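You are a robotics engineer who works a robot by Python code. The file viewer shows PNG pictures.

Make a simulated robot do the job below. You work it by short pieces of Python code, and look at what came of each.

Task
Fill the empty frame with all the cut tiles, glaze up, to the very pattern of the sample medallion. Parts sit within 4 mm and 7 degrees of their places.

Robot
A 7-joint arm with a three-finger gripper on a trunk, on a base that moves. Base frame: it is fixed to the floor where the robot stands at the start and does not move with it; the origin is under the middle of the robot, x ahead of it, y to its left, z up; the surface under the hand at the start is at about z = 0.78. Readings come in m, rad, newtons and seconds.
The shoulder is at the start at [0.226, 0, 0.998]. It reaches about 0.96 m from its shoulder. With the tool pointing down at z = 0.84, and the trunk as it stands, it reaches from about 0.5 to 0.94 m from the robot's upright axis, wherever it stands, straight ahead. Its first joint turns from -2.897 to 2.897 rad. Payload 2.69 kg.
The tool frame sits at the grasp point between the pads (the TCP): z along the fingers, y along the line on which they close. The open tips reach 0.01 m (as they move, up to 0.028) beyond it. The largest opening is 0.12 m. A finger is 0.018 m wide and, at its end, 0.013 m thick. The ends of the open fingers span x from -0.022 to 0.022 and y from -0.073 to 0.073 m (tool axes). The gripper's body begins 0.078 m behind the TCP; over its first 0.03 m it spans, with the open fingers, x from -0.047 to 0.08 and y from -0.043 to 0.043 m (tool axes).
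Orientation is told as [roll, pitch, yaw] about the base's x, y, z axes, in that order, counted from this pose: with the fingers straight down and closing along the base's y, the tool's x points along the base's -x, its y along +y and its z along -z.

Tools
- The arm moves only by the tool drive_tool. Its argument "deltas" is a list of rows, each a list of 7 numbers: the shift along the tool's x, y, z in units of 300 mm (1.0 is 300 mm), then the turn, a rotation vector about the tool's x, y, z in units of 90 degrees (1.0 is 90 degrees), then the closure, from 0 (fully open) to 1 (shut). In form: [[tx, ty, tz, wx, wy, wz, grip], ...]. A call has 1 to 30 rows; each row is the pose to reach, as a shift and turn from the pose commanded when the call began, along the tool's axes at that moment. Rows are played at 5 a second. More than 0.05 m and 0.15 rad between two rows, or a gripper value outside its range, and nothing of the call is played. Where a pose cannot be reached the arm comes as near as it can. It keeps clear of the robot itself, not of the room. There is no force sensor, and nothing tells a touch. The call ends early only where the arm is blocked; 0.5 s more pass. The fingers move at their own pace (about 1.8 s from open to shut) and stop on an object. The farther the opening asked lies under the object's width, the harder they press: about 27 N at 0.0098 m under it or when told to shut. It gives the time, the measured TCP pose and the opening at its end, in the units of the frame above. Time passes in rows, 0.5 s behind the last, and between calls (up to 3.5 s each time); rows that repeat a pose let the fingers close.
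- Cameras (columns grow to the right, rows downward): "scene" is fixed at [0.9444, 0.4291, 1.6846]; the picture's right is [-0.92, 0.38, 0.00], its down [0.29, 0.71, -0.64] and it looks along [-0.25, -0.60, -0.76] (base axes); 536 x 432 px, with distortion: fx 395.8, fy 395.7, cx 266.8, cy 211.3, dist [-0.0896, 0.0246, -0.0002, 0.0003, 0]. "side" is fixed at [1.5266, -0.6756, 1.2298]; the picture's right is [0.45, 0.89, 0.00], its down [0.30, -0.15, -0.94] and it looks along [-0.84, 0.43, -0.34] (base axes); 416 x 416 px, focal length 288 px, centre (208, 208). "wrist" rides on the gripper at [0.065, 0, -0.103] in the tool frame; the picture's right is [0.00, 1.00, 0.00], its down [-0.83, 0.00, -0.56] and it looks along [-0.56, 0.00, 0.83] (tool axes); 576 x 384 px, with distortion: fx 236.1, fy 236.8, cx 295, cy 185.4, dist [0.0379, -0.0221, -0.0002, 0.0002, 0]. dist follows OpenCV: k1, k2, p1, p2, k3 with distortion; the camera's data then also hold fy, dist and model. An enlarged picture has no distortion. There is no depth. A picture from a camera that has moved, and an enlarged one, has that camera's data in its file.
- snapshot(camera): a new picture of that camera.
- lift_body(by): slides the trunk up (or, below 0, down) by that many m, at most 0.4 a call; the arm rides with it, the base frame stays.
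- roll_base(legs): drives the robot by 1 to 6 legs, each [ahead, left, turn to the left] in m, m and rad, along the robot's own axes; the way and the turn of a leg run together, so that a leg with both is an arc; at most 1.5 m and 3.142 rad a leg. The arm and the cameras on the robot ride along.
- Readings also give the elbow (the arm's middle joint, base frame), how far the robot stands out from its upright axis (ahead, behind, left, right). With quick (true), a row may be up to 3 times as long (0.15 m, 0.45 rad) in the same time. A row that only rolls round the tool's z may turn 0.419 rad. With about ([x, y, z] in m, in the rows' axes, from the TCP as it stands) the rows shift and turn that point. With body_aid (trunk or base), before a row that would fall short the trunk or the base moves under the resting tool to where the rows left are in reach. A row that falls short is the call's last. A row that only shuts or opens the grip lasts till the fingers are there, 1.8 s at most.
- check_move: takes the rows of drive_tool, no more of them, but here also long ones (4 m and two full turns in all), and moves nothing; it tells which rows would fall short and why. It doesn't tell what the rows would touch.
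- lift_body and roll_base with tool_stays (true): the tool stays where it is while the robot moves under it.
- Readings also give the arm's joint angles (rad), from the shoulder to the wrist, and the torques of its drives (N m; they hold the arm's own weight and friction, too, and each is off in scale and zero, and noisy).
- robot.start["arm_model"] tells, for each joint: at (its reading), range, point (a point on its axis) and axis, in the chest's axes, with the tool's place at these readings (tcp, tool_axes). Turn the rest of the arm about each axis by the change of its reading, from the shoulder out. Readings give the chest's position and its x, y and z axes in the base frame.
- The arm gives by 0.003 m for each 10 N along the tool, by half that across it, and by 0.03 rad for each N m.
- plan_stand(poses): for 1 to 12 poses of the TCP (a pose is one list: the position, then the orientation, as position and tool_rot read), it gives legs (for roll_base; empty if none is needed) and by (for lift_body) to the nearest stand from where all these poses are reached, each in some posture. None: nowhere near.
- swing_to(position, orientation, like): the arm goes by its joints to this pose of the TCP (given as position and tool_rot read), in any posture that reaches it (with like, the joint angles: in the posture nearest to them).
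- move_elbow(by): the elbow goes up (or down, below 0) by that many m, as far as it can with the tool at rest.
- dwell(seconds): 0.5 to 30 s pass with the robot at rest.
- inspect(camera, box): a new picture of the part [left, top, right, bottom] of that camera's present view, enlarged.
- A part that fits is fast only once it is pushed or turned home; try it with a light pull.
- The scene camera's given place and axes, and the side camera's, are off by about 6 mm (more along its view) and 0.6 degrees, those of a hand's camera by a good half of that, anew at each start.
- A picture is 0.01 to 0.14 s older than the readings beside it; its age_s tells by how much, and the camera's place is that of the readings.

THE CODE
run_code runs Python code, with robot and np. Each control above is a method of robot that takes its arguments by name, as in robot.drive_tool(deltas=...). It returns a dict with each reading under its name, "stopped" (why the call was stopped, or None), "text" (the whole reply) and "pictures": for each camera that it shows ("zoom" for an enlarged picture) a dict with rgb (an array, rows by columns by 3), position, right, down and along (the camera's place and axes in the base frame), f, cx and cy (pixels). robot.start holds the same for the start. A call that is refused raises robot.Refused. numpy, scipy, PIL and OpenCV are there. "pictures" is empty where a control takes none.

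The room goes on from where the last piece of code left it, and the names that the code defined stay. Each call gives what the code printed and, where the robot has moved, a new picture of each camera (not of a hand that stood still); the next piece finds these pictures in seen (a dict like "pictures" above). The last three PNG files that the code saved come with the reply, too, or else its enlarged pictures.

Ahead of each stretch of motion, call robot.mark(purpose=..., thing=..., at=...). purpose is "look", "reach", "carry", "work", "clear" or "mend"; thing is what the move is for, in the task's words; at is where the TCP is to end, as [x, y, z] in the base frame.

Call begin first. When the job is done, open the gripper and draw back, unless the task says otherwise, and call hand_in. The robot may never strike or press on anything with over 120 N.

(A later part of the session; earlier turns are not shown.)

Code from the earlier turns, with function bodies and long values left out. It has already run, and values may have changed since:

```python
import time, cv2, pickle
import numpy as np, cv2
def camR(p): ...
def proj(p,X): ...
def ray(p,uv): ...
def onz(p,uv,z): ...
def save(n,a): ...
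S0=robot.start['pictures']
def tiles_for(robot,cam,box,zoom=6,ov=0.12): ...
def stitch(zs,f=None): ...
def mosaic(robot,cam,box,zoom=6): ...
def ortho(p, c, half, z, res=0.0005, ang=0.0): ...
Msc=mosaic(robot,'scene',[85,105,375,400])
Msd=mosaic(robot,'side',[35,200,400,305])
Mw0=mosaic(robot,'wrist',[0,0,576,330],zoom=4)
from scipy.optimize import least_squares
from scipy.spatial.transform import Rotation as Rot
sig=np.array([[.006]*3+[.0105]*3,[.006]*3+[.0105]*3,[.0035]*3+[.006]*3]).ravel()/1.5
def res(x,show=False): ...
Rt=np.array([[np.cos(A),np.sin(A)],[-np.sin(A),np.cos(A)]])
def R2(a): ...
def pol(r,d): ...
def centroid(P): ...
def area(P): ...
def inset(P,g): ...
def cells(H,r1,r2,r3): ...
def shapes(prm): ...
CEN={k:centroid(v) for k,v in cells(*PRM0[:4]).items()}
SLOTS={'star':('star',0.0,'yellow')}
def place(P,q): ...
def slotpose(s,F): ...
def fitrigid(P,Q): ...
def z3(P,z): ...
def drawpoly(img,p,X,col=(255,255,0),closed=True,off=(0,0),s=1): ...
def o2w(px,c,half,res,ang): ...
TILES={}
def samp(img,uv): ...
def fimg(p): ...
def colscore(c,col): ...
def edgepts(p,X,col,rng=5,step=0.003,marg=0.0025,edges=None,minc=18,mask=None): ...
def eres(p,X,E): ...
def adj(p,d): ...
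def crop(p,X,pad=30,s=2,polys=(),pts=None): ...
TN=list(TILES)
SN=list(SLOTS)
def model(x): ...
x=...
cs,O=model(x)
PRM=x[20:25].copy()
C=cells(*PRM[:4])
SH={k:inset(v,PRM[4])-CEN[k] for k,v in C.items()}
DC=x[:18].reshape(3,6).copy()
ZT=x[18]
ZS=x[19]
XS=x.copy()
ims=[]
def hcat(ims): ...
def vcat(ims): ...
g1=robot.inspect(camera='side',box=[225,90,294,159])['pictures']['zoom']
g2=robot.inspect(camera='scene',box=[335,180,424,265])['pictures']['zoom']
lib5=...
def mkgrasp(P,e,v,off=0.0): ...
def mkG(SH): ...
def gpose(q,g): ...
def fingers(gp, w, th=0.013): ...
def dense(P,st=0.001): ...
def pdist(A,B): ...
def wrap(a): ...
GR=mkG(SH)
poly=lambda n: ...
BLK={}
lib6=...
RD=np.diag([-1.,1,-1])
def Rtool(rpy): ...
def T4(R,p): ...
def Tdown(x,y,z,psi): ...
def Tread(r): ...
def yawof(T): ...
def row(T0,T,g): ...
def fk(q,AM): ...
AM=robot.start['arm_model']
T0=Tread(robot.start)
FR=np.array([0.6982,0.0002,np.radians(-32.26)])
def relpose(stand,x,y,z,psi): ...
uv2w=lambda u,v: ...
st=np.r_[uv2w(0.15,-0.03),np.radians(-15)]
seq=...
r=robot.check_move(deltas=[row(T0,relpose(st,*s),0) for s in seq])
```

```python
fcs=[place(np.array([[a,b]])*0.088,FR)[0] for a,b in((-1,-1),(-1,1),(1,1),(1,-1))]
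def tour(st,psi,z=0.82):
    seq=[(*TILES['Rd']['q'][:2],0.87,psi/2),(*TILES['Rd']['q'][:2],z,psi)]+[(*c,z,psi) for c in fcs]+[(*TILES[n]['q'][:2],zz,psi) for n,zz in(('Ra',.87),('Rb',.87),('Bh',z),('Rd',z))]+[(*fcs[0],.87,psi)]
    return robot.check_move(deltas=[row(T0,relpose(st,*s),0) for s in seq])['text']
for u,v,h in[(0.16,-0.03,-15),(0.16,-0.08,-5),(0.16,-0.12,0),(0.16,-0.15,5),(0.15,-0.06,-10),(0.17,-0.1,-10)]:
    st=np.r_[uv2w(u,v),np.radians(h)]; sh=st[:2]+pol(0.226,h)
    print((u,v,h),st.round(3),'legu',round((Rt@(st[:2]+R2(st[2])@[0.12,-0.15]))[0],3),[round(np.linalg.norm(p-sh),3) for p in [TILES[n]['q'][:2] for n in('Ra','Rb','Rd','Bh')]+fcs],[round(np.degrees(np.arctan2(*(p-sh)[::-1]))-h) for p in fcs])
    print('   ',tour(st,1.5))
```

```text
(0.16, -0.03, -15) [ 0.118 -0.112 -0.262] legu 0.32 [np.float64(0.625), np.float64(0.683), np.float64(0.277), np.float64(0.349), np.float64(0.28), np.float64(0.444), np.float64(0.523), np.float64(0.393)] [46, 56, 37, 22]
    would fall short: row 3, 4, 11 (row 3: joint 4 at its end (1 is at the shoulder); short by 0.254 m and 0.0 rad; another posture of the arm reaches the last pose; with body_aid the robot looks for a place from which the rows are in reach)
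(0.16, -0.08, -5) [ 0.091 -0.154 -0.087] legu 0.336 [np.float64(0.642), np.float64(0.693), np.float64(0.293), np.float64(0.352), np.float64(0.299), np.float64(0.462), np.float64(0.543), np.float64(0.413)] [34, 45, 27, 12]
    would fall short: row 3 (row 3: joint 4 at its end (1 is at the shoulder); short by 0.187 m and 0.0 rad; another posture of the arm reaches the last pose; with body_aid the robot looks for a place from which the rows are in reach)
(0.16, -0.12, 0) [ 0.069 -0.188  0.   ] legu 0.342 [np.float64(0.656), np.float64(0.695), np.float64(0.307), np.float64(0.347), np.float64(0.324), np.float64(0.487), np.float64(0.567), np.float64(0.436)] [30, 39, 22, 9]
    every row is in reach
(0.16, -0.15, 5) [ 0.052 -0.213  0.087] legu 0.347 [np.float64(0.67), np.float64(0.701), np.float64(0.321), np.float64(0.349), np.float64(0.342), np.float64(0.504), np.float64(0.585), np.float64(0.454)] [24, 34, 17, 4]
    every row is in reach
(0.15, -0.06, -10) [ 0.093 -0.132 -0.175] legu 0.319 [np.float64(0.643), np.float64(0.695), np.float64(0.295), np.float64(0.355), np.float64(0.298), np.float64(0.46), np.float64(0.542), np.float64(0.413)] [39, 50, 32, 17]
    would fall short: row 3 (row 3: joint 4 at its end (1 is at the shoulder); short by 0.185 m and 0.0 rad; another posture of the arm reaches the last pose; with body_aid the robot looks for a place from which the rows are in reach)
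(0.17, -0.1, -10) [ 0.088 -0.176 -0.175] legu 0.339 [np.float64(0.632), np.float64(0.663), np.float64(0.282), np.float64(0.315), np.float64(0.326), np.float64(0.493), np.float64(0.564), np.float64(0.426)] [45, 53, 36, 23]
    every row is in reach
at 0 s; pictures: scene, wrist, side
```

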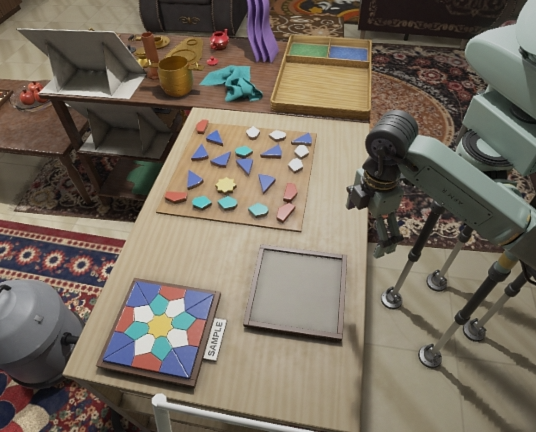

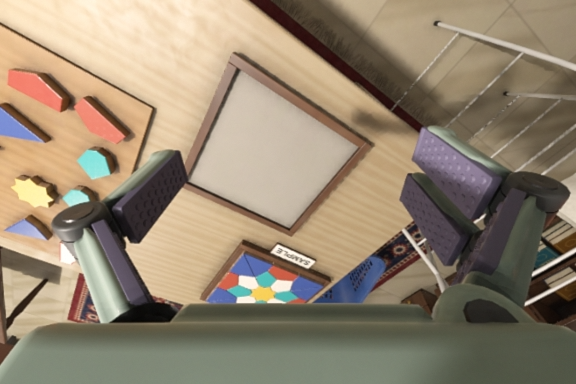

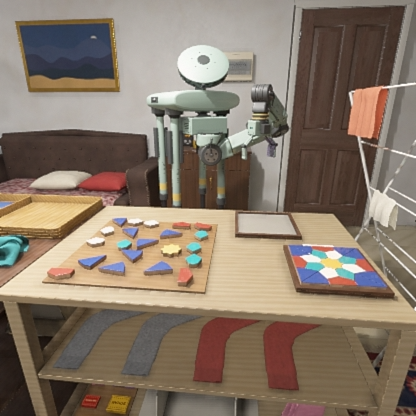

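```python
STAND=np.array([0.070,-0.190,0.0]); SHO=np.r_[STAND[:2]+[0.226,0],0.997]
def headings(p,z=0.83):
    W=np.r_[p[:2],z+0.2354]-SHO; d=np.linalg.norm(W); a=W/d; L=0.3617; r=np.sqrt(L*L-d*d/4)
    l=np.cross([0,0,1],a); l/=np.linalg.norm(l); u=np.cross(a,l); hs=[]
    for s in np.radians(np.arange(0,91,5)):
        E=W/2+r*(np.cos(s)*l+np.sin(s)*u)
        if np.arcsin(E[2]/L)<np.radians(33): f=W-E; hs.append(np.degrees(np.arctan2(f[1],f[0]))-5.5*np.cos(s))
    return min(hs),max(hs)
def yawopt(gp,m=18):
    lo,hi=headings(gp); y=np.degrees(gp[2]); y=(y-(hi+8+m))%360+(hi+8+m)
    return y if y<lo+352-m else None
PICK={(n,gn):(gpose(TILES[n]['q'],g),yawopt(gpose(TILES[n]['q'],g))) for n in TN for gn,g in GR[TILES[n]['kind']].items()}
PUT={(s,gn):(gpose(slotpose(s,FR),g),yawopt(gpose(slotpose(s,FR),g))) for s in SN for gn,g in GR[SLOTS[s][0]].items()}
spoly=lambda s,F=None: place(SH[SLOTS[s][0]],slotpose(s,FR if F is None else F))
CONF={}
for (s,gn),(gp,y) in PUT.items():
    F=fingers(gp,GR[SLOTS[s][0]][gn]['w']+0.008)+fingers(gp,GR[SLOTS[s][0]][gn]['w']-0.002)
    CONF[s,gn]={t for t in SN if t!=s and np.linalg.norm(slotpose(t,FR)[:2]-gp[:2])<0.11 and min(pdist(f,spoly(t)) for f in F)<0.001}
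BL={k:{m for m,c in v.items() if c<0.004} for k,v in BLK.items()}
import random, math
outer=[s for s in SN if s[0] in 'rLR']; petals=[s for s in SN if s[0]=='p']
def cost(seq,show=False):
    c=0; p=(0.64,-0.15); y=0; gone=set(); done=set()
    for n,s,gn in seq:
        gp,y1=PICK[n,gn]; 
        if s=='star':
            o=[(abs(PUT[s,k][1]-y1),k) for k in GR['star'] if PUT[s,k][1] is not None] if y1 is not None else [(0,gn)]; gs=min(o)[1]
        else: gs=gn
        pp,y2=PUT[s,gs]
        if y1 is None or y2 is None: c+=100; y1=y1 or 100; y2=y2 or 100
        if BL[n,gn]-gone: c+=50
        drop=bool(CONF[s,gs]&done)
        if drop: c+=3 if s!='star' else 30
        if s in petals and len(done)<13: c+=30
        c+=max(math.dist(p,gp[:2])/0.25,abs(y1-y)/43)+max(math.dist(gp[:2],pp[:2])/0.25,abs(y2-y1)/43)+(abs(y1-y)+abs(y2-y1))/200
        if show: print(n,s,gn,gs,round(y1),round(y2),'drop' if drop else 'set',BL[n,gn]-gone)
        p=pp[:2]; y=y2; gone.add(n); done.add(s)
    return c
def init():
    free=set(SN); seq=[]
    for n in TN:
        s=random.choice(sorted(t for t in free if SLOTS[t][0]==TILES[n]['kind'] and SLOTS[t][2]==TILES[n]['col'])); free.remove(s)
        seq.append((n,s,random.choice(list(GR[TILES[n]['kind']]))))
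    seq.sort(key=lambda a:(a[1]!='star',a[1] in petals)); return seq
best=None; t0=time.time()
for run in range(4):
    seq=init(); c=cost(seq); N=60000
    for it in range(N):
        Tm=6*(0.02/6)**(it/N); s2=list(seq); m=random.random(); i=random.randrange(21); j=random.randrange(1,21)
        if m<0.35:
            if i==0: continue
            s2.insert(j,s2.pop(i))
        elif m<0.5: s2[i]=(s2[i][0],s2[i][1],random.choice(list(GR[TILES[s2[i][0]]['kind']])))
        else:
            same=[k for k in range(21) if k!=i and TILES[s2[k][0]]['kind']==TILES[s2[i][0]]['kind'] and TILES[s2[k][0]]['col']==TILES[s2[i][0]]['col']]
            if not same: continue
            j=random.choice(same); a,b=s2[i],s2[j]; G_=list(GR[TILES[a[0]]['kind']])
            ga,gb=(a[2],b[2]) if random.random()<.5 else (random.choice(G_),random.choice(G_))
            s2[i],s2[j]=((a[0],b[1],ga),(b[0],a[1],gb)) if m<0.75 else ((b[0],a[1],gb),(a[0],b[1],ga))
        c2=cost(s2)
        if c2<c or random.random()<math.exp((c-c2)/Tm): seq,c=s2,c2
    print(run,round(c,1),round(time.time()-t0))
    if best is None or c<best[0]: best=(c,seq)
SEQ=best[1]; cost(SEQ,True)
```

```text
0 224.6 13
1 224.6 24
2 225.3 38
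3 224.7 53
S star 3 3 43 35 set set()
Bf R2 rim rim 34 58 set set()
Bd L2 rim rim 57 58 set set()
Rb r1 long long 58 100 set set()
Ra r3 long long 152 148 set set()
Bh R0 diag diag 194 103 set set()
Bc L0 diag diag 87 13 set set()
Rc r2 long long 33 58 set set()
Be R3 rim rim 57 148 drop set()
Bg R1 diag diag 197 193 drop set()
Rd r0 long long 235 238 set set()
Bb L1 diag diag 227 103 drop set()
Ba L3 rim rim 116 148 drop set()
Tc p0 s1 s1 126 148 drop set()
Wb p7 s1 s1 130 103 drop set()
Tb p6 s1 s1 126 58 drop set()
Wa p5 s1 s1 45 13 drop set()
Wd p3 s2 s2 82 148 drop set()
Td p4 s2 s2 178 193 drop set()
Wc p1 s1 s1 213 193 drop set()
Ta p2 s2 s2 175 103 drop set()
at 0 s; pictures: none, as the robot has not moved
```

```python
g=GR['red']['long']; 
GR['red']['rev']=dict(c=g['c']+[0.0008,0],psi=g['psi']+np.pi,w=g['w']-0.0016)
for n in TN:
    if TILES[n]['kind']=='red':
        g=GR['red']['rev']; gp=gpose(TILES[n]['q'],g); PICK[n,'rev']=(gp,yawopt(gp)); F=fingers(gp,g['w']+0.012)
        BL[n,'rev']={m for m in TN if m!=n and np.linalg.norm(TILES[m]['q'][:2]-gp[:2])<0.14 and min(pdist(f,poly(m)) for f in F)<0.004}
for s in('r0','r1','r2','r3'):
    gp=gpose(slotpose(s,FR),g); PUT[s,'rev']=(gp,yawopt(gp)); F=fingers(gp,g['w']+0.008)+fingers(gp,g['w']-0.002)
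    CONF[s,'rev']={t for t in SN if t!=s and np.linalg.norm(slotpose(t,FR)[:2]-gp[:2])<0.11 and min(pdist(f,spoly(t)) for f in F)<0.001}
cost0=cost
def cost(seq,show=False): return cost0(seq,show)+1.0*sum(a[2]=='rev' for a in seq)
best=None; t0=time.time()
for run in range(6):
    seq=init(); c=cost(seq); N=70000
    for it in range(N):
        Tm=4*(0.02/4)**(it/N); s2=list(seq); m=random.random(); i=random.randrange(21); j=random.randrange(1,21)
        if m<0.35:
            if i==0: continue
            s2.insert(j,s2.pop(i))
        elif m<0.5: s2[i]=(s2[i][0],s2[i][1],random.choice(list(GR[TILES[s2[i][0]]['kind']])))
        else:
            same=[k for k in range(21) if k!=i and TILES[s2[k][0]]['kind']==TILES[s2[i][0]]['kind'] and TILES[s2[k][0]]['col']==TILES[s2[i][0]]['col']]
            if not same: continue
            j=random.choice(same); a,b=s2[i],s2[j]; G_=list(GR[TILES[a[0]]['kind']])
            ga,gb=(a[2],b[2]) if random.random()<.5 else (random.choice(G_),random.choice(G_))
            s2[i],s2[j]=((a[0],b[1],ga),(b[0],a[1],gb)) if m<0.75 else ((b[0],a[1],gb),(a[0],b[1],ga))
        c2=cost(s2)
        if c2<c or random.random()<math.exp((c-c2)/Tm): seq,c=s2,c2
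    print(run,round(c,1),end='; ')
    if best is None or c<best[0]: best=(c,seq)
print(); SEQ=best[1]; cost(SEQ,True)
```

```text
0 125.8; 1 125.8; 2 125.8; 3 126.0; 4 126.9; 5 126.4; 
S star 3 3 43 35 set set()
Bf R2 rim rim 34 58 set set()
Rc r2 long long 33 58 set set()
Be R3 rim rim 57 148 set set()
Bg R1 diag diag 197 193 set set()
Bd L2 diag diag 192 193 drop set()
Bh R0 diag diag 194 103 set set()
Bc L1 diag diag 87 103 drop set()
Bb L0 rim rim 92 238 drop set()
Rd r0 long long 235 238 set set()
Rb r1 rev rev 238 148 set set()
Ra r3 long long 152 148 set set()
Ba L3 rim rim 116 148 drop set()
Tb p6 s1 s1 126 58 drop set()
Wa p5 s1 s1 45 13 drop set()
Wd p3 s2 s2 82 148 drop set()
Wb p7 s1 s1 130 103 drop set()
Tc p0 s1 s1 126 148 drop set()
Td p4 s2 s2 178 193 drop set()
Wc p1 s1 s1 213 193 drop set()
Ta p2 s2 s2 175 103 drop set()
at 0 s; pictures: none, as the robot has not moved
```

```python
def camT(p): return T4(camR(p).T,p['position'])
X0=np.linalg.inv(T0)@camT(Mw0); print(X0.round(4))
pw=adj(Mw0,DC[2]); 
def intool(p,T):
    M=np.linalg.inv(T)@camT(p); q=dict(p); q.update(position=M[:3,3],right=M[:3,0],down=M[:3,1],along=M[:3,2]); return q
for pp in(Mw0,pw):
    q=intool(pp,T0)
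    for uv,y in[((763,629),-1),((797,752),-1),((1729,540),1),((1690,667),1),((1673,722),1),((1641,826),1)]:
        d=ray(q,uv); t=(y*0.0601-q['position'][1])/d[1]; print((q['position']+t*d).round(4),end=' ')
    print()
robot.mark(purpose='reach',thing='cut tiles',at=[0.643,-0.147,1.037])
r=robot.roll_base(legs=[[0.070,-0.190,0.0]]); print(r['text']); LAST=r
```

```text
[[ 6.000e-03 -8.317e-01 -5.551e-01  6.500e-02]
 [ 1.000e+00  4.400e-03  4.400e-03  2.000e-04]
 [-1.100e-03 -5.551e-01  8.318e-01 -1.018e-01]
 [ 0.000e+00  0.000e+00  0.000e+00  1.000e+00]]
[ 0.0104 -0.0601  0.0125] [-0.0086 -0.0601  0.0121] [0.0256 0.0601 0.006 ] [0.0089 0.0601 0.0058] [0.0008 0.0601 0.0058] [-0.0163  0.0601  0.0056] 
[ 0.0109 -0.0601  0.0132] [-0.0081 -0.0601  0.0129] [0.0256 0.0601 0.0074] [0.0088 0.0601 0.0073] [0.0006 0.0601 0.0073] [-0.0166  0.0601  0.0073] 
time: 2.2
position: [0.6416, -0.1444, 1.0378]
tool_rot: [-0.001, -0.002, 0.001]
gripper_width: 0.1202
joint angles: [-1.232, 1.902, 0.983, 2.018, 0.988, 1.909, 2.152]
joint torques: [-0.18, 11.16, -9.0, -5.4, -0.12, -0.22, -0.09]
elbow: [0.4326, 0.1165, 1.1317]
trunk travel left (down, up): [-0.575, 0.038]
robot x, y, heading: [0.0685, -0.1875, -0.0]
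stands out: [0.622, 0.306, 0.374, 0.306]
chest position: [0.1961, -0.1899, 0.9985]
chest axes: [[1.0, 0.0015, 0.0001], [-0.0015, 1.0, -0.0002], [-0.0001, 0.0002, 1.0]]
at 2 s; pictures: scene, wrist, side
```

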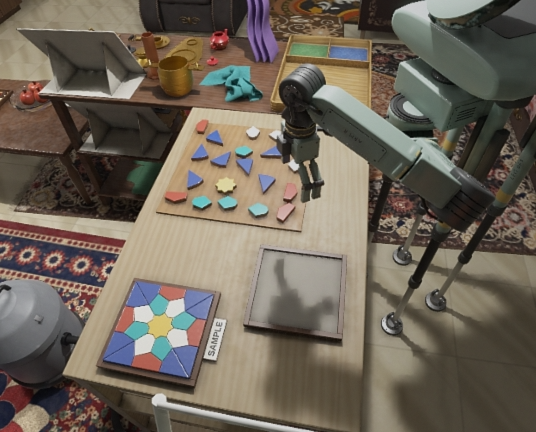

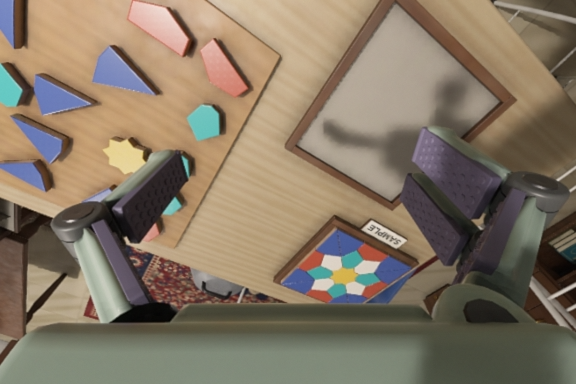

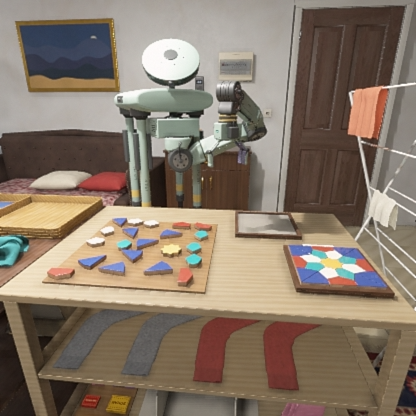

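```python
def Tfk(r):
    return T4(np.array(r['chest axes']).T,r['chest position'])@fk(r['joint angles'],AM)[0]
Mw1=mosaic(robot,'wrist',[0,0,576,320],zoom=3)
for r_,p in((robot.start,Mw0),(LAST,Mw1)):
    print('cam',p['position'],p['right'],p['along'])
    for T in(Tread(r_),Tfk(r_)):
        X=np.linalg.inv(T)@camT(p); print(T[:3,3].round(4),X[:3,3].round(4),Rot.from_matrix(X0[:3,:3].T@X[:3,:3]).as_rotvec().round(4))
for i in range(3):
    s=robot.snapshot(camera='wrist'); print(s['text'],s['pictures']['wrist']['position'])
im=Mw1['rgb'].copy(); p1=adj(Mw1,DC[2])
for n in TN: drawpoly(im,p1,z3(poly(n),ZT),(0,255,0))
save('a.png',im)
```

```text
cam [0.5079 0.0429 1.1387] [-5.e-03  1.e+00  1.e-04] [ 0.5568  0.003  -0.8307]
[0.5731 0.0425 1.037 ] [ 0.065   0.0002 -0.1018] [ 0. -0. -0.]
[0.5723 0.0431 1.0351] [ 0.0643 -0.0002 -0.1036] [-0.001  -0.0018  0.0001]
cam [ 0.5778 -0.1454  1.1392] [-0.0045  1.     -0.0014] [ 0.5558  0.0013 -0.8313]
[ 0.6416 -0.1444  1.0378] [ 0.0636 -0.001  -0.1015] [ 0.0012 -0.0027  0.0013]
[ 0.6425 -0.1461  1.0367] [ 0.0645  0.0008 -0.1026] [ 0.0003 -0.0041  0.0011]
taken [ 0.5778 -0.1454  1.1392]
taken [ 0.5778 -0.1454  1.1392]
taken [ 0.5778 -0.1454  1.1392]
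at 2 s; pictures: a.png
```

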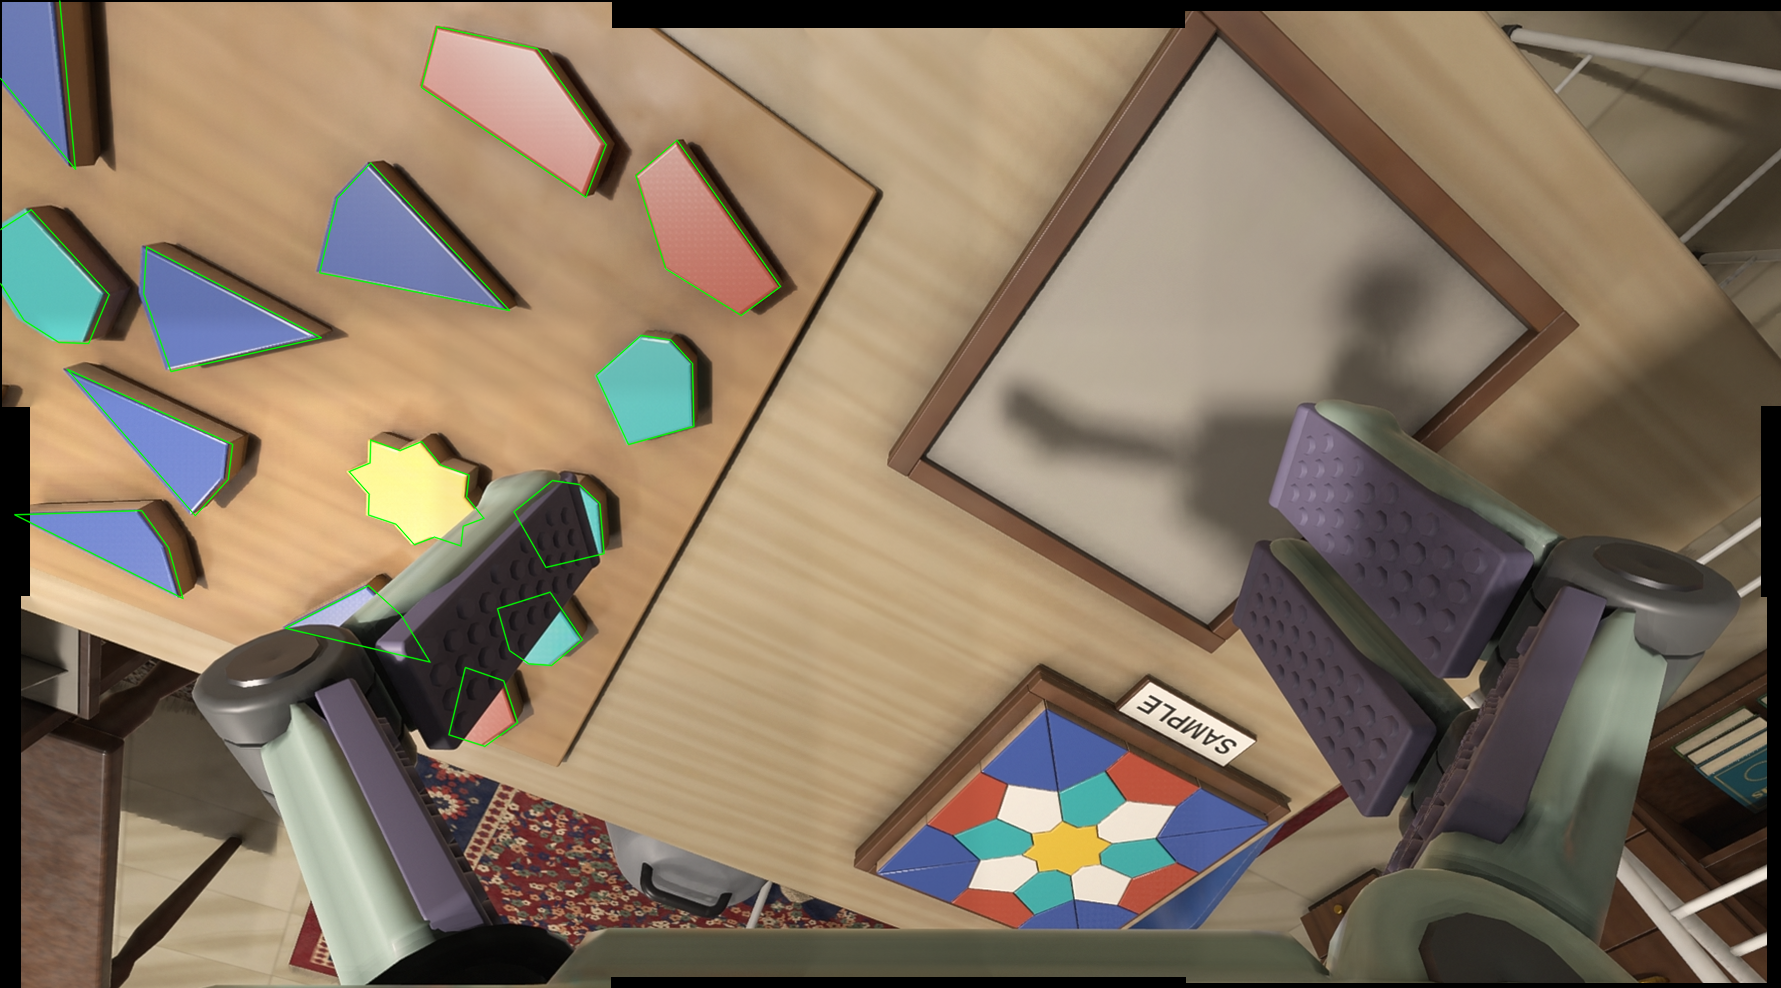

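```python
lib7=r'''
def smooth(s): s=np.clip(s,0,1); return s*s*(3-2*s)
def path(p0,y0,p1,y1,zc=None,up=0.0,down=0.0,vend=0.05,vstart=0.08,vmax=0.225,wmax=0.70,acc=0.45):
    """rise straight by up, arch over at zc, sink straight by down. gives positions and yaws, one per row"""
    p0=np.array(p0,float); p1=np.array(p1,float); a=p0+[0,0,up]; b=p1+[0,0,down]
    t=np.linspace(0,1,400)[:,None]; D=np.linalg.norm((b-a)[:2])
    if zc is None: c1=a+(b-a)/3; c2=b+[0,0,min(0.08,max(0.0,(a[2]-b[2])/2))] if down>0 else a+2*(b-a)/3
    else:
        c1=np.r_[a[:2],a[2]+(zc-a[2])*4/3]; c2=np.r_[b[:2],b[2]+(zc-b[2])*4/3]
    B=(1-t)**3*a+3*t*(1-t)**2*c1+3*t*t*(1-t)*c2+t**3*b
    fr=np.linalg.norm((B-a)[:,:2],axis=1)/D if D>0.02 else t[:,0]
    P=np.vstack([np.linspace(p0,a,40),B,np.linspace(b,p1,40)]); Y=np.r_[np.full(40,y0),y0+(y1-y0)*fr,np.full(40,y1)]
    ds=np.maximum(np.linalg.norm(np.diff(P,axis=0),axis=1),np.abs(np.diff(Y))*vmax/wmax)+1e-9; S=np.r_[0,np.cumsum(ds)]
    v=np.minimum(vmax,np.minimum(np.sqrt(vstart**2+2*acc*S),np.sqrt(vend**2*0.25+2*acc*0.45*(S[-1]-S))))
    tt=np.r_[0,np.cumsum(ds/((v[1:]+v[:-1])/2))]; n=max(1,int(np.ceil(tt[-1]/0.2))); ts=np.arange(1,n+1)*tt[-1]/n
    return np.stack([np.interp(ts,tt,P[:,k]) for k in range(3)],1),np.interp(ts,tt,Y)
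class Arm:
    def __init__(s,robot,X,cam):
        s.r=robot; s.X=X; s.T=camT(cam)@np.linalg.inv(X); s.Tc=s.T.copy(); s.yaw=yawof(s.T); s.g=0.0; s.log=[]
    def play(s,Ts,gs,dry=False):
        rows=[row(s.Tc,T,g) for T,g in zip(Ts,gs)]
        if dry: return s.r.check_move(deltas=rows)['text']
        r=s.r.drive_tool(deltas=rows); s.Tc=Ts[-1].copy(); s.g=gs[-1]; s.yaw+=wrap(yawof(s.Tc)-s.yaw); s.last=r
        cam=r['pictures']['wrist'] if 'wrist' in r.get('pictures',{}) else s.r.snapshot(camera='wrist')['pictures']['wrist']
        s.cam=cam; s.T=camT(cam)@np.linalg.inv(s.X)
        s.log.append(dict(Tc=s.Tc.copy(),cam=camT(cam),r={k:v for k,v in r.items() if k!='pictures'}))
        e=s.T[:3,3]-s.Tc[:3,3]; er=Rot.from_matrix(s.T[:3,:3]@s.Tc[:3,:3].T).as_rotvec()
        print('t%.1f rows%d'%(r['time'],len(rows)),'STOP '+str(r['stopped']) if r['stopped'] else '',s.T[:3,3].round(4),'yaw%.1f'%np.degrees(s.yaw),'err',(e*1e3).round(1),(er*1e3).round(1),'w',r['gripper_width'],'q',np.round(r['joint angles'],2).tolist())
        return r
def gof(w): return float(np.clip(1-w/0.12,0,1))
'''
open('lib7.py','w').write(lib7); exec(lib7)
Xs=[np.linalg.inv(T)@camT(p) for r_,p in((robot.start,Mw0),(LAST,Mw1)) for T in(Tread(r_),Tfk(r_))]
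Xn=T4(Rot.from_matrix([X[:3,:3] for X in Xs]).mean().as_matrix(),np.mean([X[:3,3] for X in Xs],0)); print(Xn.round(4))
arm=Arm(robot,Xn,Mw1)
gp,yd=PICK['S','3']; tgt=np.r_[gp[:2],0.847]
P,Y=path(arm.Tc[:3,3],arm.yaw,tgt,np.radians(yd),down=0.01)
Ts=[Tdown(*p,y) for p,y in zip(P,Y)]; gs=list(gof(0.074)*smooth(np.arange(1,len(P)+1)/(0.6*len(P))))
print(len(P),P.round(3).tolist())
robot.mark(purpose='reach',thing='yellow star tile',at=tgt.tolist())
r=arm.play(Ts,gs); print(r['text'])
```

```text
[[ 4.300e-03 -8.318e-01 -5.550e-01  6.440e-02]
 [ 1.000e+00  3.800e-03  2.200e-03 -0.000e+00]
 [ 3.000e-04 -5.550e-01  8.318e-01 -1.024e-01]
 [ 0.000e+00  0.000e+00  0.000e+00  1.000e+00]]
11 [[0.65, -0.165, 1.025], [0.664, -0.198, 1.007], [0.679, -0.235, 0.99], [0.694, -0.272, 0.973], [0.709, -0.309, 0.955], [0.724, -0.345, 0.936], [0.736, -0.376, 0.914], [0.745, -0.397, 0.893], [0.749, -0.407, 0.872], [0.75, -0.409, 0.856], [0.75, -0.409, 0.847]]
t4.8 rows11  [ 0.7484 -0.4094  0.8471] yaw43.4 err [-1.3 -0.   0.1] [ 7.4 -2.6  2.8] w 0.0739 q [-0.44, 1.82, 1.56, 1.77, 1.33, 1.54, 1.07]
time: 4.8
position: [0.7482, -0.4093, 0.8457]
tool_rot: [0.0, -0.006, 0.757]
gripper_width: 0.0739
joint angles: [-0.445, 1.82, 1.562, 1.768, 1.326, 1.536, 1.066]
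joint torques: [0.04, 15.1, -11.3, -3.08, -0.06, -0.25, -0.17]
elbow: [0.6257, -0.0704, 1.0863]
joints allow a turn about the tool's z of: [1.92, -4.189]
trunk travel left (down, up): [-0.575, 0.038]
robot x, y, heading: [0.0687, -0.1879, -0.0]
stands out: [0.727, 0.306, 0.306, 0.306]
chest position: [0.1963, -0.1904, 0.9984]
chest axes: [[1.0, 0.0014, 0.0], [-0.0014, 1.0, 0.0], [0.0, 0.0, 1.0]]
at 5 s; pictures: scene, wrist, side
```

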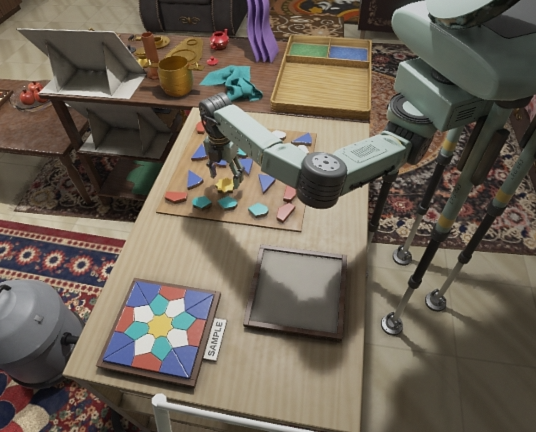

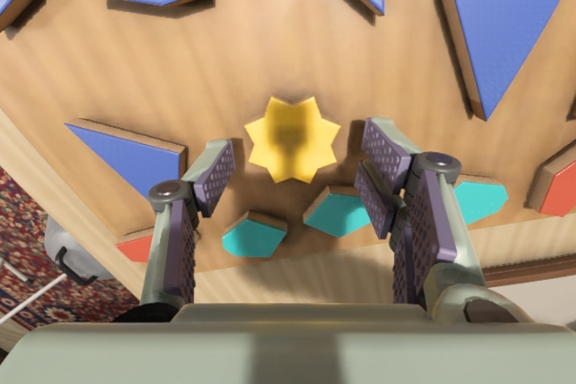

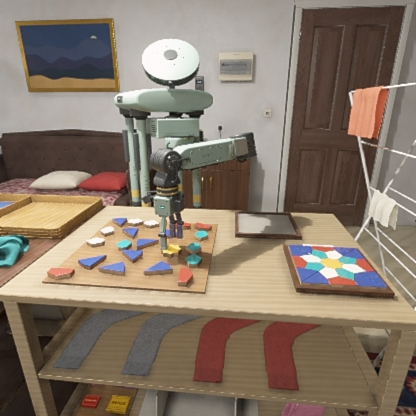

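```python
Mw2=mosaic(robot,'wrist',[0,0,576,320],zoom=3); R2_=arm.last
def look(cam,X,zoom=6):
    W,H={'scene':(536,432),'side':(416,416),'wrist':(576,384)}[cam]
    base=adj(S0[cam],DC[{'scene':0,'side':1}[cam]]); u,v=proj(base,X); w,h=W/zoom,H/zoom
    l=int(np.clip(u-w/2,0,W-w)); t=int(np.clip(v-h/2,0,H-h))
    return adj(robot.inspect(camera=cam,box=[l,t,l+int(w),t+int(h)])['pictures']['zoom'],DC[{'scene':0,'side':1}[cam]])
sd2=look('side',arm.T[:3,3]-[0,0,0.02]); sc2=look('scene',arm.T[:3,3]-[0,0,0.02])
im=Mw2['rgb'].copy()
Tg=camT(Mw0); DX=np.linalg.inv(Tg)@camT(adj(Mw0,DC[2]))
def withT(p,M):
    q=dict(p); q.update(position=M[:3,3],right=M[:3,0],down=M[:3,1],along=M[:3,2]); return q
p2=withT(Mw2,camT(Mw2)@DX)
for n in TN:
    if np.linalg.norm(TILES[n]['q'][:2]-arm.T[:2,3])<0.2: drawpoly(im,p2,z3(poly(n),ZT),(0,255,0))
save('a.png',im[:930])
save('b.png',hcat([cv2.resize(g['rgb'],None,fx=2,fy=2,interpolation=cv2.INTER_CUBIC) for g in(sd2,sc2)]))
```

```text
at 5 s; pictures: a.png, b.png
```

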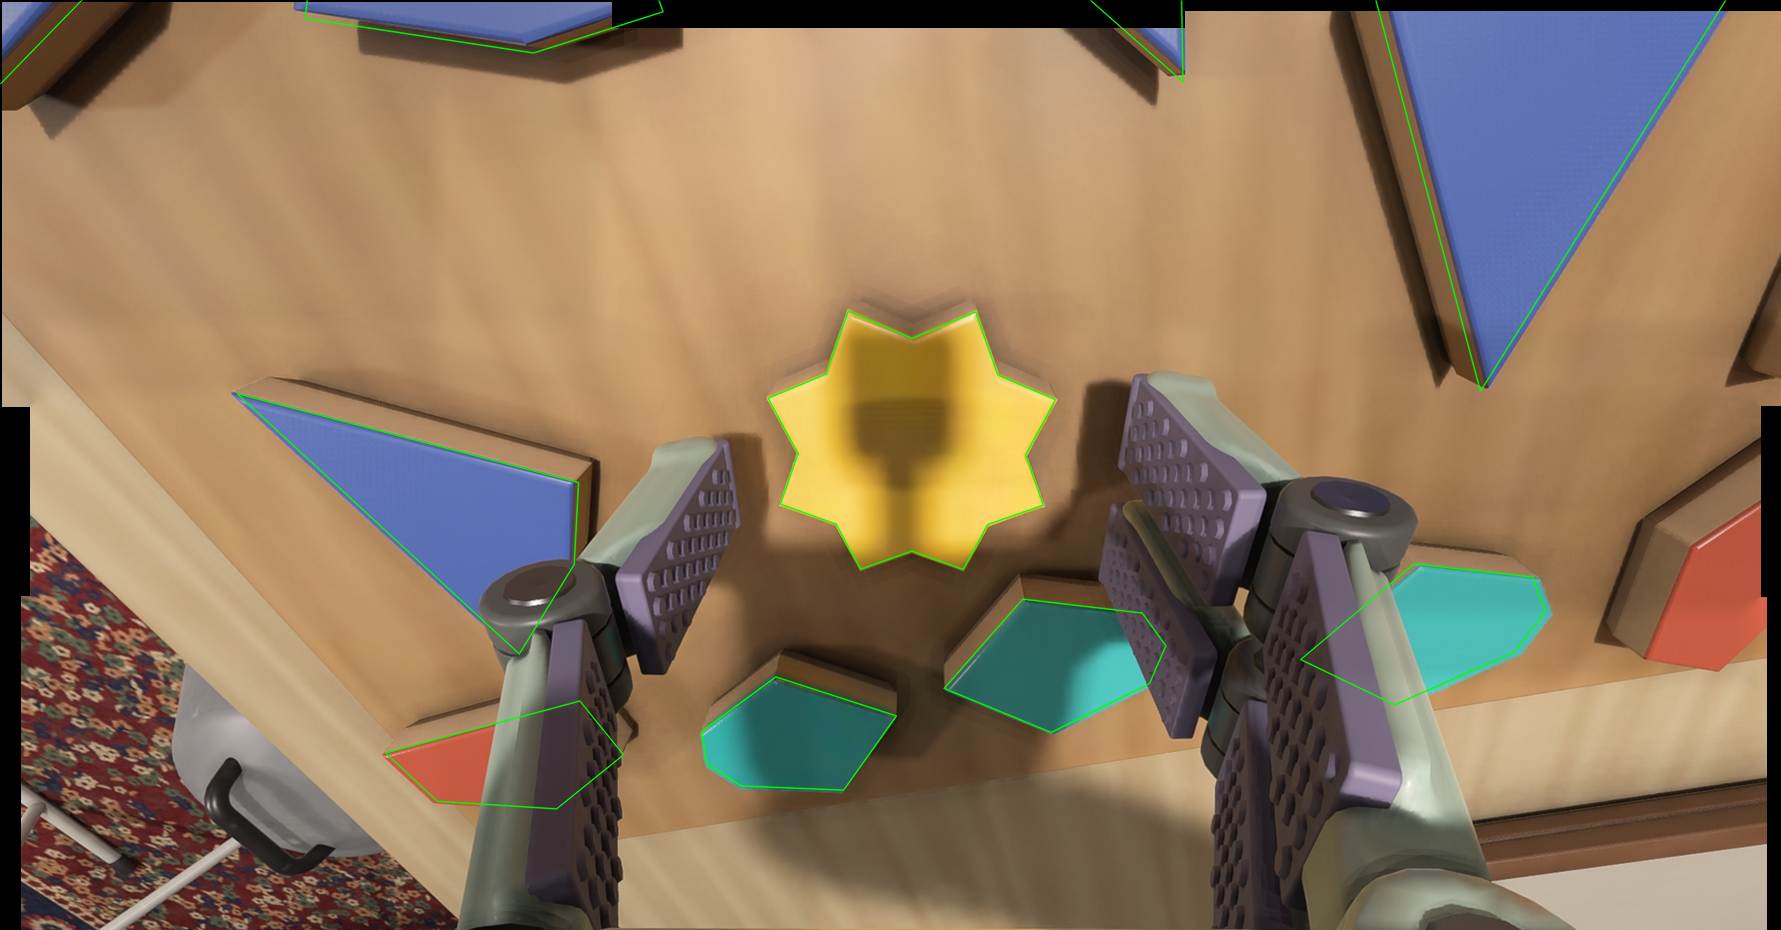

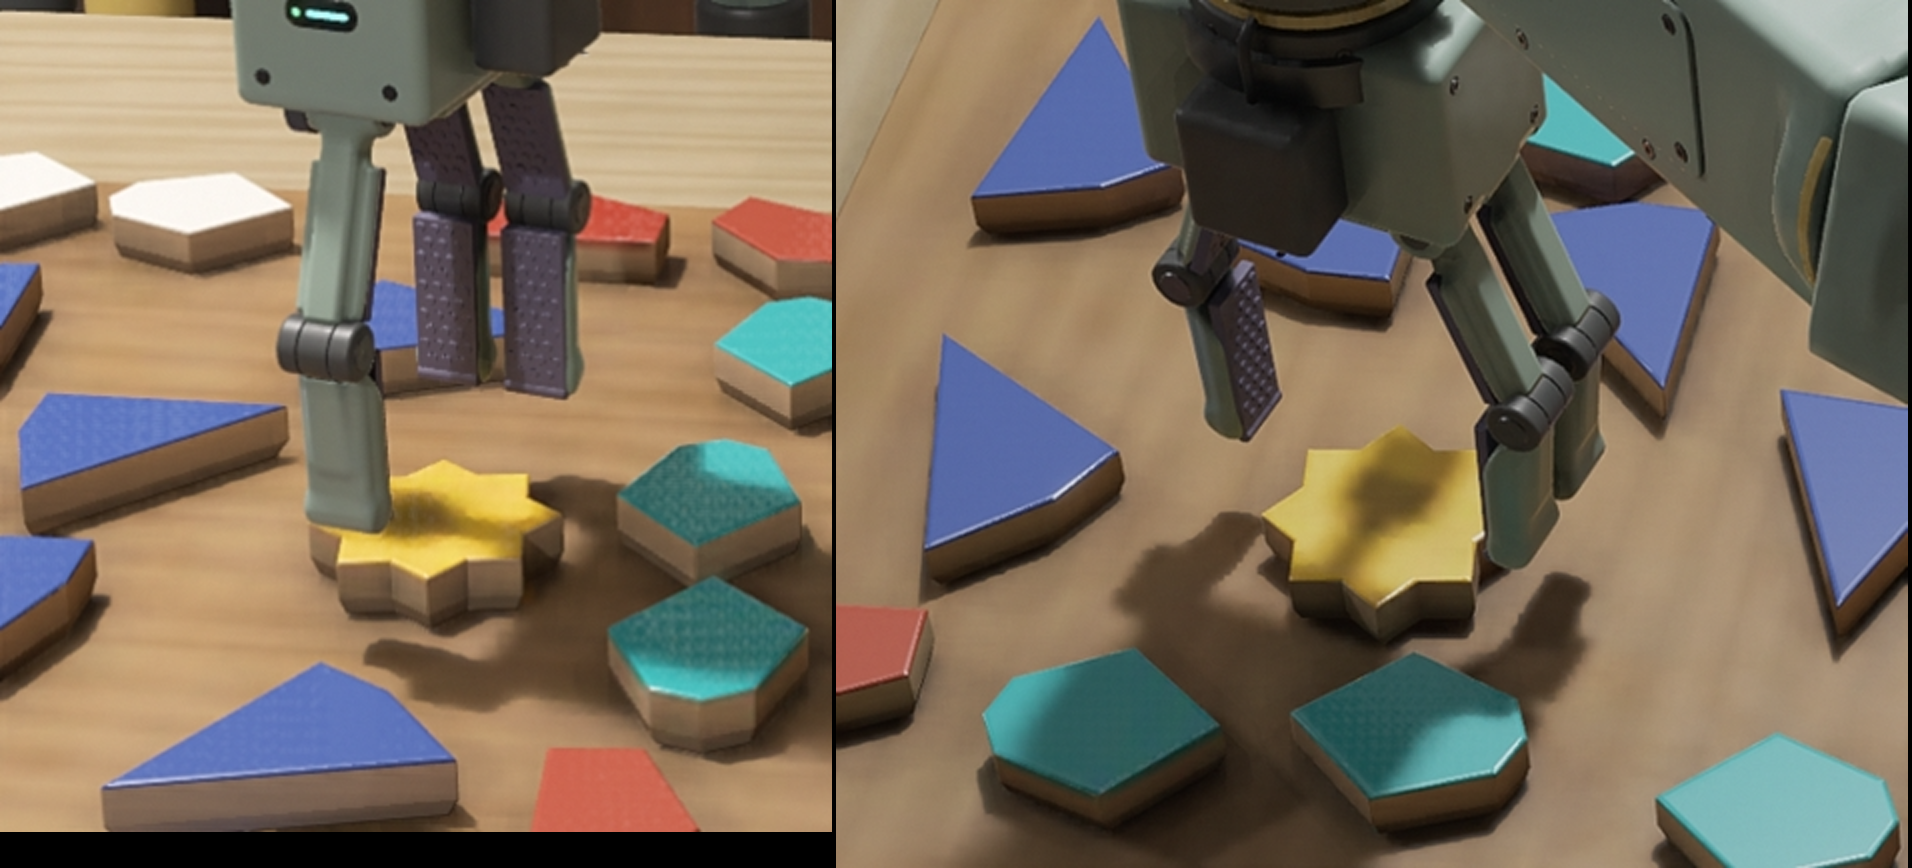

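```python
lib8=r'''
def dT(d): return T4(Rot.from_rotvec(d[3:]).as_matrix(),d[:3])
def camT(p): return T4(camR(p).T,p['position'])
def withT(p,M):
    q=dict(p); q.update(position=M[:3,3],right=M[:3,0],down=M[:3,1],along=M[:3,2]); return q
def ztip(w): return 0.028-0.06*(1-np.sqrt(1-((w/2-0.017)/0.06)**2))
def handmask(p,X,w):
    q=withT(p,X); H,W=p['rgb'].shape[:2]; m=np.zeros((H,W),np.uint8); zt=ztip(w); h=w/2
    for sg,xs in((-1,[(-.011,.012)]),(1,[(-.024,-.002),(.002,.025)])):
        for x0,x1 in xs:
            for lv in([(h-.0015,h+.017,zt+.001),(h-.002,h+.022,zt-.045)],[(h-.002,h+.022,zt-.035),(h-.002,h+.022,zt-.058),(.014,.04,-.075)]):
                P=np.array([[x,sg*y,z] for x in(x0,x1) for y0,y1,z in lv for y in(y0,y1)])
                cv2.fillConvexPoly(m,cv2.convexHull(proj(q,P).astype(np.float32)).astype(np.int32),1)
    m[int(p['cy']+p['f']*0.485):]=1
    m=cv2.dilate(m,np.ones((9,9),np.uint8))
    return lambda P,uv: m[np.clip(uv[:,1],0,H-1).astype(int),np.clip(uv[:,0],0,W-1).astype(int)]>0
SQ=np.array([[1.,-1],[1,1],[-1,1],[-1,-1]])
def frame_obs(p,F,rng,mask=None):
    """F: x,y,yaw,Ho,Hi,z. silhouette edges only"""
    c=R2(-F[2])@(np.asarray(p['position'])[:2]-F[:2]); nr=np.array([[1,0],[0,1],[-1,0],[0,-1]])@c
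    Eo=edgepts(p,z3(place(SQ*F[3],F),F[5]),'dark',rng,edges=[i for i in range(4) if nr[i]<F[3]-0.01],mask=mask,minc=12,marg=0.004)
    Ei=edgepts(p,z3(place(SQ*F[4],F),F[5]),'lum',rng,edges=[i for i in range(4) if nr[i]>F[4]+0.03],mask=mask,minc=12,marg=0.004)
    return Eo,Ei
_cs=colscore
def colscore(c,col): return -c.mean(-1) if col=='dark' else _cs(c,col)
'''
open('lib8.py','w').write(lib8); exec(lib8)
from scipy.sparse import lil_matrix
# world state
WP=[dict(p=Mw0,w=0.1202,on=set(TN)),dict(p=Mw1,w=0.1202,on=set(TN)),dict(p=Mw2,w=0.0739,on=set(TN))]
ST=dict(sc=DC[0].copy(),sd=DC[1].copy(),he=np.r_[DX[:3,3],Rot.from_matrix(DX[:3,:3]).as_rotvec()],z=np.array([ZT,ZS]),prm=PRM.copy(),smp=XS[25:28].copy(),F=np.array([0.6982,0.0002,np.radians(-32.26),0.1176,0.1055,0.794]))
for n in TN: ST[n]=TILES[n]['q'].copy()
for i in range(3): ST['n%d'%i]=np.zeros(6)
def bcam(S,c):
    if c=='sc': return adj(Msc,S['sc'])
    if c=='sd': return adj(Msd,S['sd'])
    p=WP[c]['p']; return withT(p,camT(p)@dT(S['n%d'%c])@dT(S['he']))
def bshape(S,k):
    return inset(cells(*S['prm'][:4])[k],S['prm'][4])-CEN[k]
def bobj(S,o):
    if o=='Fo': return z3(place(SQ*S['F'][3],S['F']),S['F'][5])
    if o=='Fi': return z3(place(SQ*S['F'][4],S['F']),S['F'][5])
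    if o in TILES: return z3(place(bshape(S,TILES[o]['kind']),S[o]),S['z'][0])
    return z3(place(bshape(S,SLOTS[o][0]),slotpose(o,S['smp'])),S['z'][1])
def collect(S,rng):
    obs=[]
    for c in['sc','sd']+list(range(len(WP))):
        base={'sc':Msc,'sd':Msd}.get(c) or WP[c]['p']; fimg(base); p=bcam(S,c); mk=None; on=set(TN); rg=3
        if not isinstance(c,str):
            if 'mk' not in WP[c]: WP[c]['mk']=handmask(p,Xn@dT(S['he']),WP[c]['w'])
            mk=WP[c]['mk']; on=WP[c]['on']; rg=rng
        for o in list(on)+(SN if c!='sd' else []):
            X=bobj(S,o)
            if ((X-p['position'])@p['along']).min()<0.03: continue
            if o in SLOTS and not isinstance(c,str) and p['position'][2]<1.05: continue
            E=edgepts(p,X,TILES[o]['col'] if o in TILES else SLOTS[o][2],rg if o in TILES else min(rg,3),mask=mk,step=0.004)
            if len(E)>2: obs.append((c,o,E))
        if isinstance(c,str) or WP[c].get('fr',p['position'][2]>1.05):
            for o,E in zip(('Fo','Fi'),frame_obs(p,S['F'],rg+1,mk)):
                if len(E)>2: obs.append((c,o,E))
    return obs
PRI={'sc':sig[:6],'sd':sig[6:12],'he':sig[12:]}
def solve(S,obs,nsig=np.array([.0006]*3+[.002]*3),nfev=15):
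    keys=list(S); ix=np.cumsum([0]+[len(S[k]) for k in keys]); sl={k:slice(ix[i],ix[i+1]) for i,k in enumerate(keys)}
    pri=dict(PRI); pri.update({'n%d'%i:nsig for i in range(len(WP))}); K=4.0
    un=lambda x:{k:x[sl[k]] for k in keys}
    def f(x):
        s=un(x); cm={}; ob={}
        for c,o,E in obs:
            if c not in cm: cm[c]=bcam(s,c)
            if o not in ob: ob[o]=bobj(s,o)
        e=np.concatenate([eres(cm[c],ob[o],E)/0.5 for c,o,E in obs]); e=e*np.sqrt(np.log1p(e*e+1e-12)/(e*e+1e-12))
        return np.concatenate([K*s[k]/v for k,v in pri.items()]+[e])
    x0=np.concatenate([S[k] for k in keys]); J=lil_matrix((len(f(x0)),len(x0)),dtype=int); r=0
    for k in pri: J[r:r+6,sl[k]]=1; r+=6
    for c,o,E in obs:
        for k in([c] if isinstance(c,str) else['he','n%d'%c])+(['F'] if o[0]=='F' else['z','prm',o if o in TILES else 'smp']): J[r:r+len(E),sl[k]]=1
        r+=len(E)
    from scipy.optimize._numdiff import approx_derivative, group_columns
    Js=J.tocsr(); gr=group_columns(Js)
    s=least_squares(f,x0,jac=lambda x:approx_derivative(f,x,method='2-point',abs_step=1e-7,sparsity=(Js,gr)).toarray(),x_scale='jac',max_nfev=nfev)
    return {k:v.copy() for k,v in un(s.x).items()}
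def report(S,obs):
    for k in['sc','sd','he']+['n%d'%i for i in range(len(WP))]: print(k,(S[k]*1e3).round(1))
    print('z',S['z'].round(5),'prm',(S['prm']*1e3).round(2),'F',S['F'].round(5))
    for c in['sc','sd']+list(range(len(WP))):
        p=bcam(S,c); e=[(o,eres(p,bobj(S,o),E)) for cc,o,E in obs if cc==c]
        print(c,sum(len(a) for o,a in e),'mad %.2f'%np.median(np.abs(np.concatenate([a for o,a in e]))),[(o,len(a),round(float(np.median(a)),2),round(float(np.median(np.abs(a))),2)) for o,a in e if o[0]=='F'])
t0=time.time()
for rg in(12,5,3):
    obs=collect(ST,rg); ST=solve(ST,obs)
report(ST,obs); print(time.time()-t0)
```

```text
sc [ -2.3  -0.3   4.1  -1.5 -23.2  -4.8]
sd [ 0.7 -0.4  0.9 -1.2 -3.  -1.7]
he [-1.1  0.3  2.1  4.3  0.5  0.5]
n0 [-0.1  0.   0.2  0.2 -0.9 -0.3]
n1 [ 0.  -0.2 -0.1  0.1  1.4 -0.2]
n2 [-0.   0.1  0.1  0.8 -0.3  0.5]
z [0.8017  0.80229] prm [105.45  34.01  66.21  88.25   0.55] F [ 0.69866  0.00109 -0.56406  0.11904  0.10425  0.795  ]
sc 1909 mad 0.23 [('Fo', 155, -0.21, 0.27)]
sd 1086 mad 0.26 [('Fo', 129, -0.16, 0.23), ('Fi', 67, -0.07, 0.1)]
0 986 mad 0.22 [('Fo', 202, 0.11, 0.17), ('Fi', 66, 0.06, 0.08)]
1 1193 mad 0.23 [('Fo', 96, 0.0, 0.06), ('Fi', 67, -0.02, 0.19)]
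2 216 mad 0.19 []
42.25503468513489
at 5 s; pictures: none, as the robot has not moved
```

```python
F=ST['F']; Fo,Fi=bobj(ST,'Fo'),bobj(ST,'Fi'); rows_=[]
for c,k in(('sc',6),(0,6),('sd',6)):
    p=bcam(ST,c); rows_.append(hcat([crop(p,np.array([(Fo[i]+Fi[i])/2]),pad=34,s=k,polys=[Fo,Fi]) for i in range(4)]))
save('a.png',vcat(rows_))
def tri(views):
    A=np.zeros((3,3));b=np.zeros(3)
    for p,uv in views:
        d=ray(p,uv); d/=np.linalg.norm(d); M=np.eye(3)-np.outer(d,d); A+=M; b+=M@p['position']
    X=np.linalg.solve(A,b); return X,[np.round(proj(p,X)-uv,1).tolist() for p,uv in views]
def recal(p,k):
    b=adj(S0[{'sc':'scene','sd':'side'}[k]],ST[k]); return withT(p,camT(b))
sd2=recal(sd2,'sd'); sc2=recal(sc2,'sc'); pw=bcam(ST,2); Tt=camT(Mw2)@np.linalg.inv(Xn)
h=lambda u,v,o=0:((u-o-0.5)/2,(v-0.5)/2)
for nm,v in dict(A=[(pw,(1135,376)),(sd2,h(418,377))],B=[(pw,(1119,467)),(sd2,h(474,383))],C=[(pw,(1110,508)),(sd2,h(505,389))],D=[(pw,(1099,579)),(sd2,h(563,396))],E=[(pw,(728,444)),(sc2,h(1281,396,836))],F=[(pw,(740,525)),(sc2,h(1250,436,836))]).items():
    X,e=tri(v); print(nm,(np.linalg.inv(Tt)@np.r_[X,1])[:3].round(4),e)
q=withT(Mw0,Xn@dT(ST['he']))
for uv,y in[((763,629),-1),((797,752),-1),((1729,540),1),((1690,667),1),((1673,722),1),((1641,826),1)]:
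    d=ray(q,uv); t=(y*0.0601-q['position'][1])/d[1]; print((q['position']+t*d).round(4),end=' ')
print();q=withT(Mw2,Xn@dT(ST['he']))
for uv,y in[((728,444),-1),((740,525),-1),((1135,376),1),((1119,467),1),((1110,508),1),((1099,579),1)]:
    d=ray(q,uv); t=(y*0.03695-q['position'][1])/d[1]; print((q['position']+t*d).round(4),end=' ')
print(ztip(0.0739))
```

```text
A [0.0226 0.0378 0.0266] [[-0.9, -1.3], [0.3, -0.2]]
B [0.0054 0.0373 0.0254] [[-1.3, -1.7], [0.5, -0.4]]
C [-0.0038  0.0371  0.0258] [[-0.9, -1.2], [0.3, -0.3]]
D [-0.0207  0.0373  0.0254] [[-0.5, -0.6], [0.1, -0.2]]
E [ 0.0096 -0.0372  0.0252] [[-0.8, 0.3], [0.2, -0.1]]
F [-0.0073 -0.037   0.0242] [[-0.7, 0.2], [0.2, -0.1]]
[ 0.0104 -0.0601  0.0107] [-0.0081 -0.0601  0.0103] [0.023  0.0601 0.01  ] [0.0058 0.0601 0.01  ] [-0.0026  0.0601  0.01  ] [-0.0202  0.0601  0.01  ] 
[ 0.0097 -0.0369  0.025 ] [-0.0076 -0.0369  0.0247] [0.0236 0.0369 0.0231] [0.0061 0.0369 0.0233] [-0.0033  0.0369  0.0246] [-0.0197  0.0369  0.0238] 0.02458619531299131
at 5 s; pictures: a.png
```

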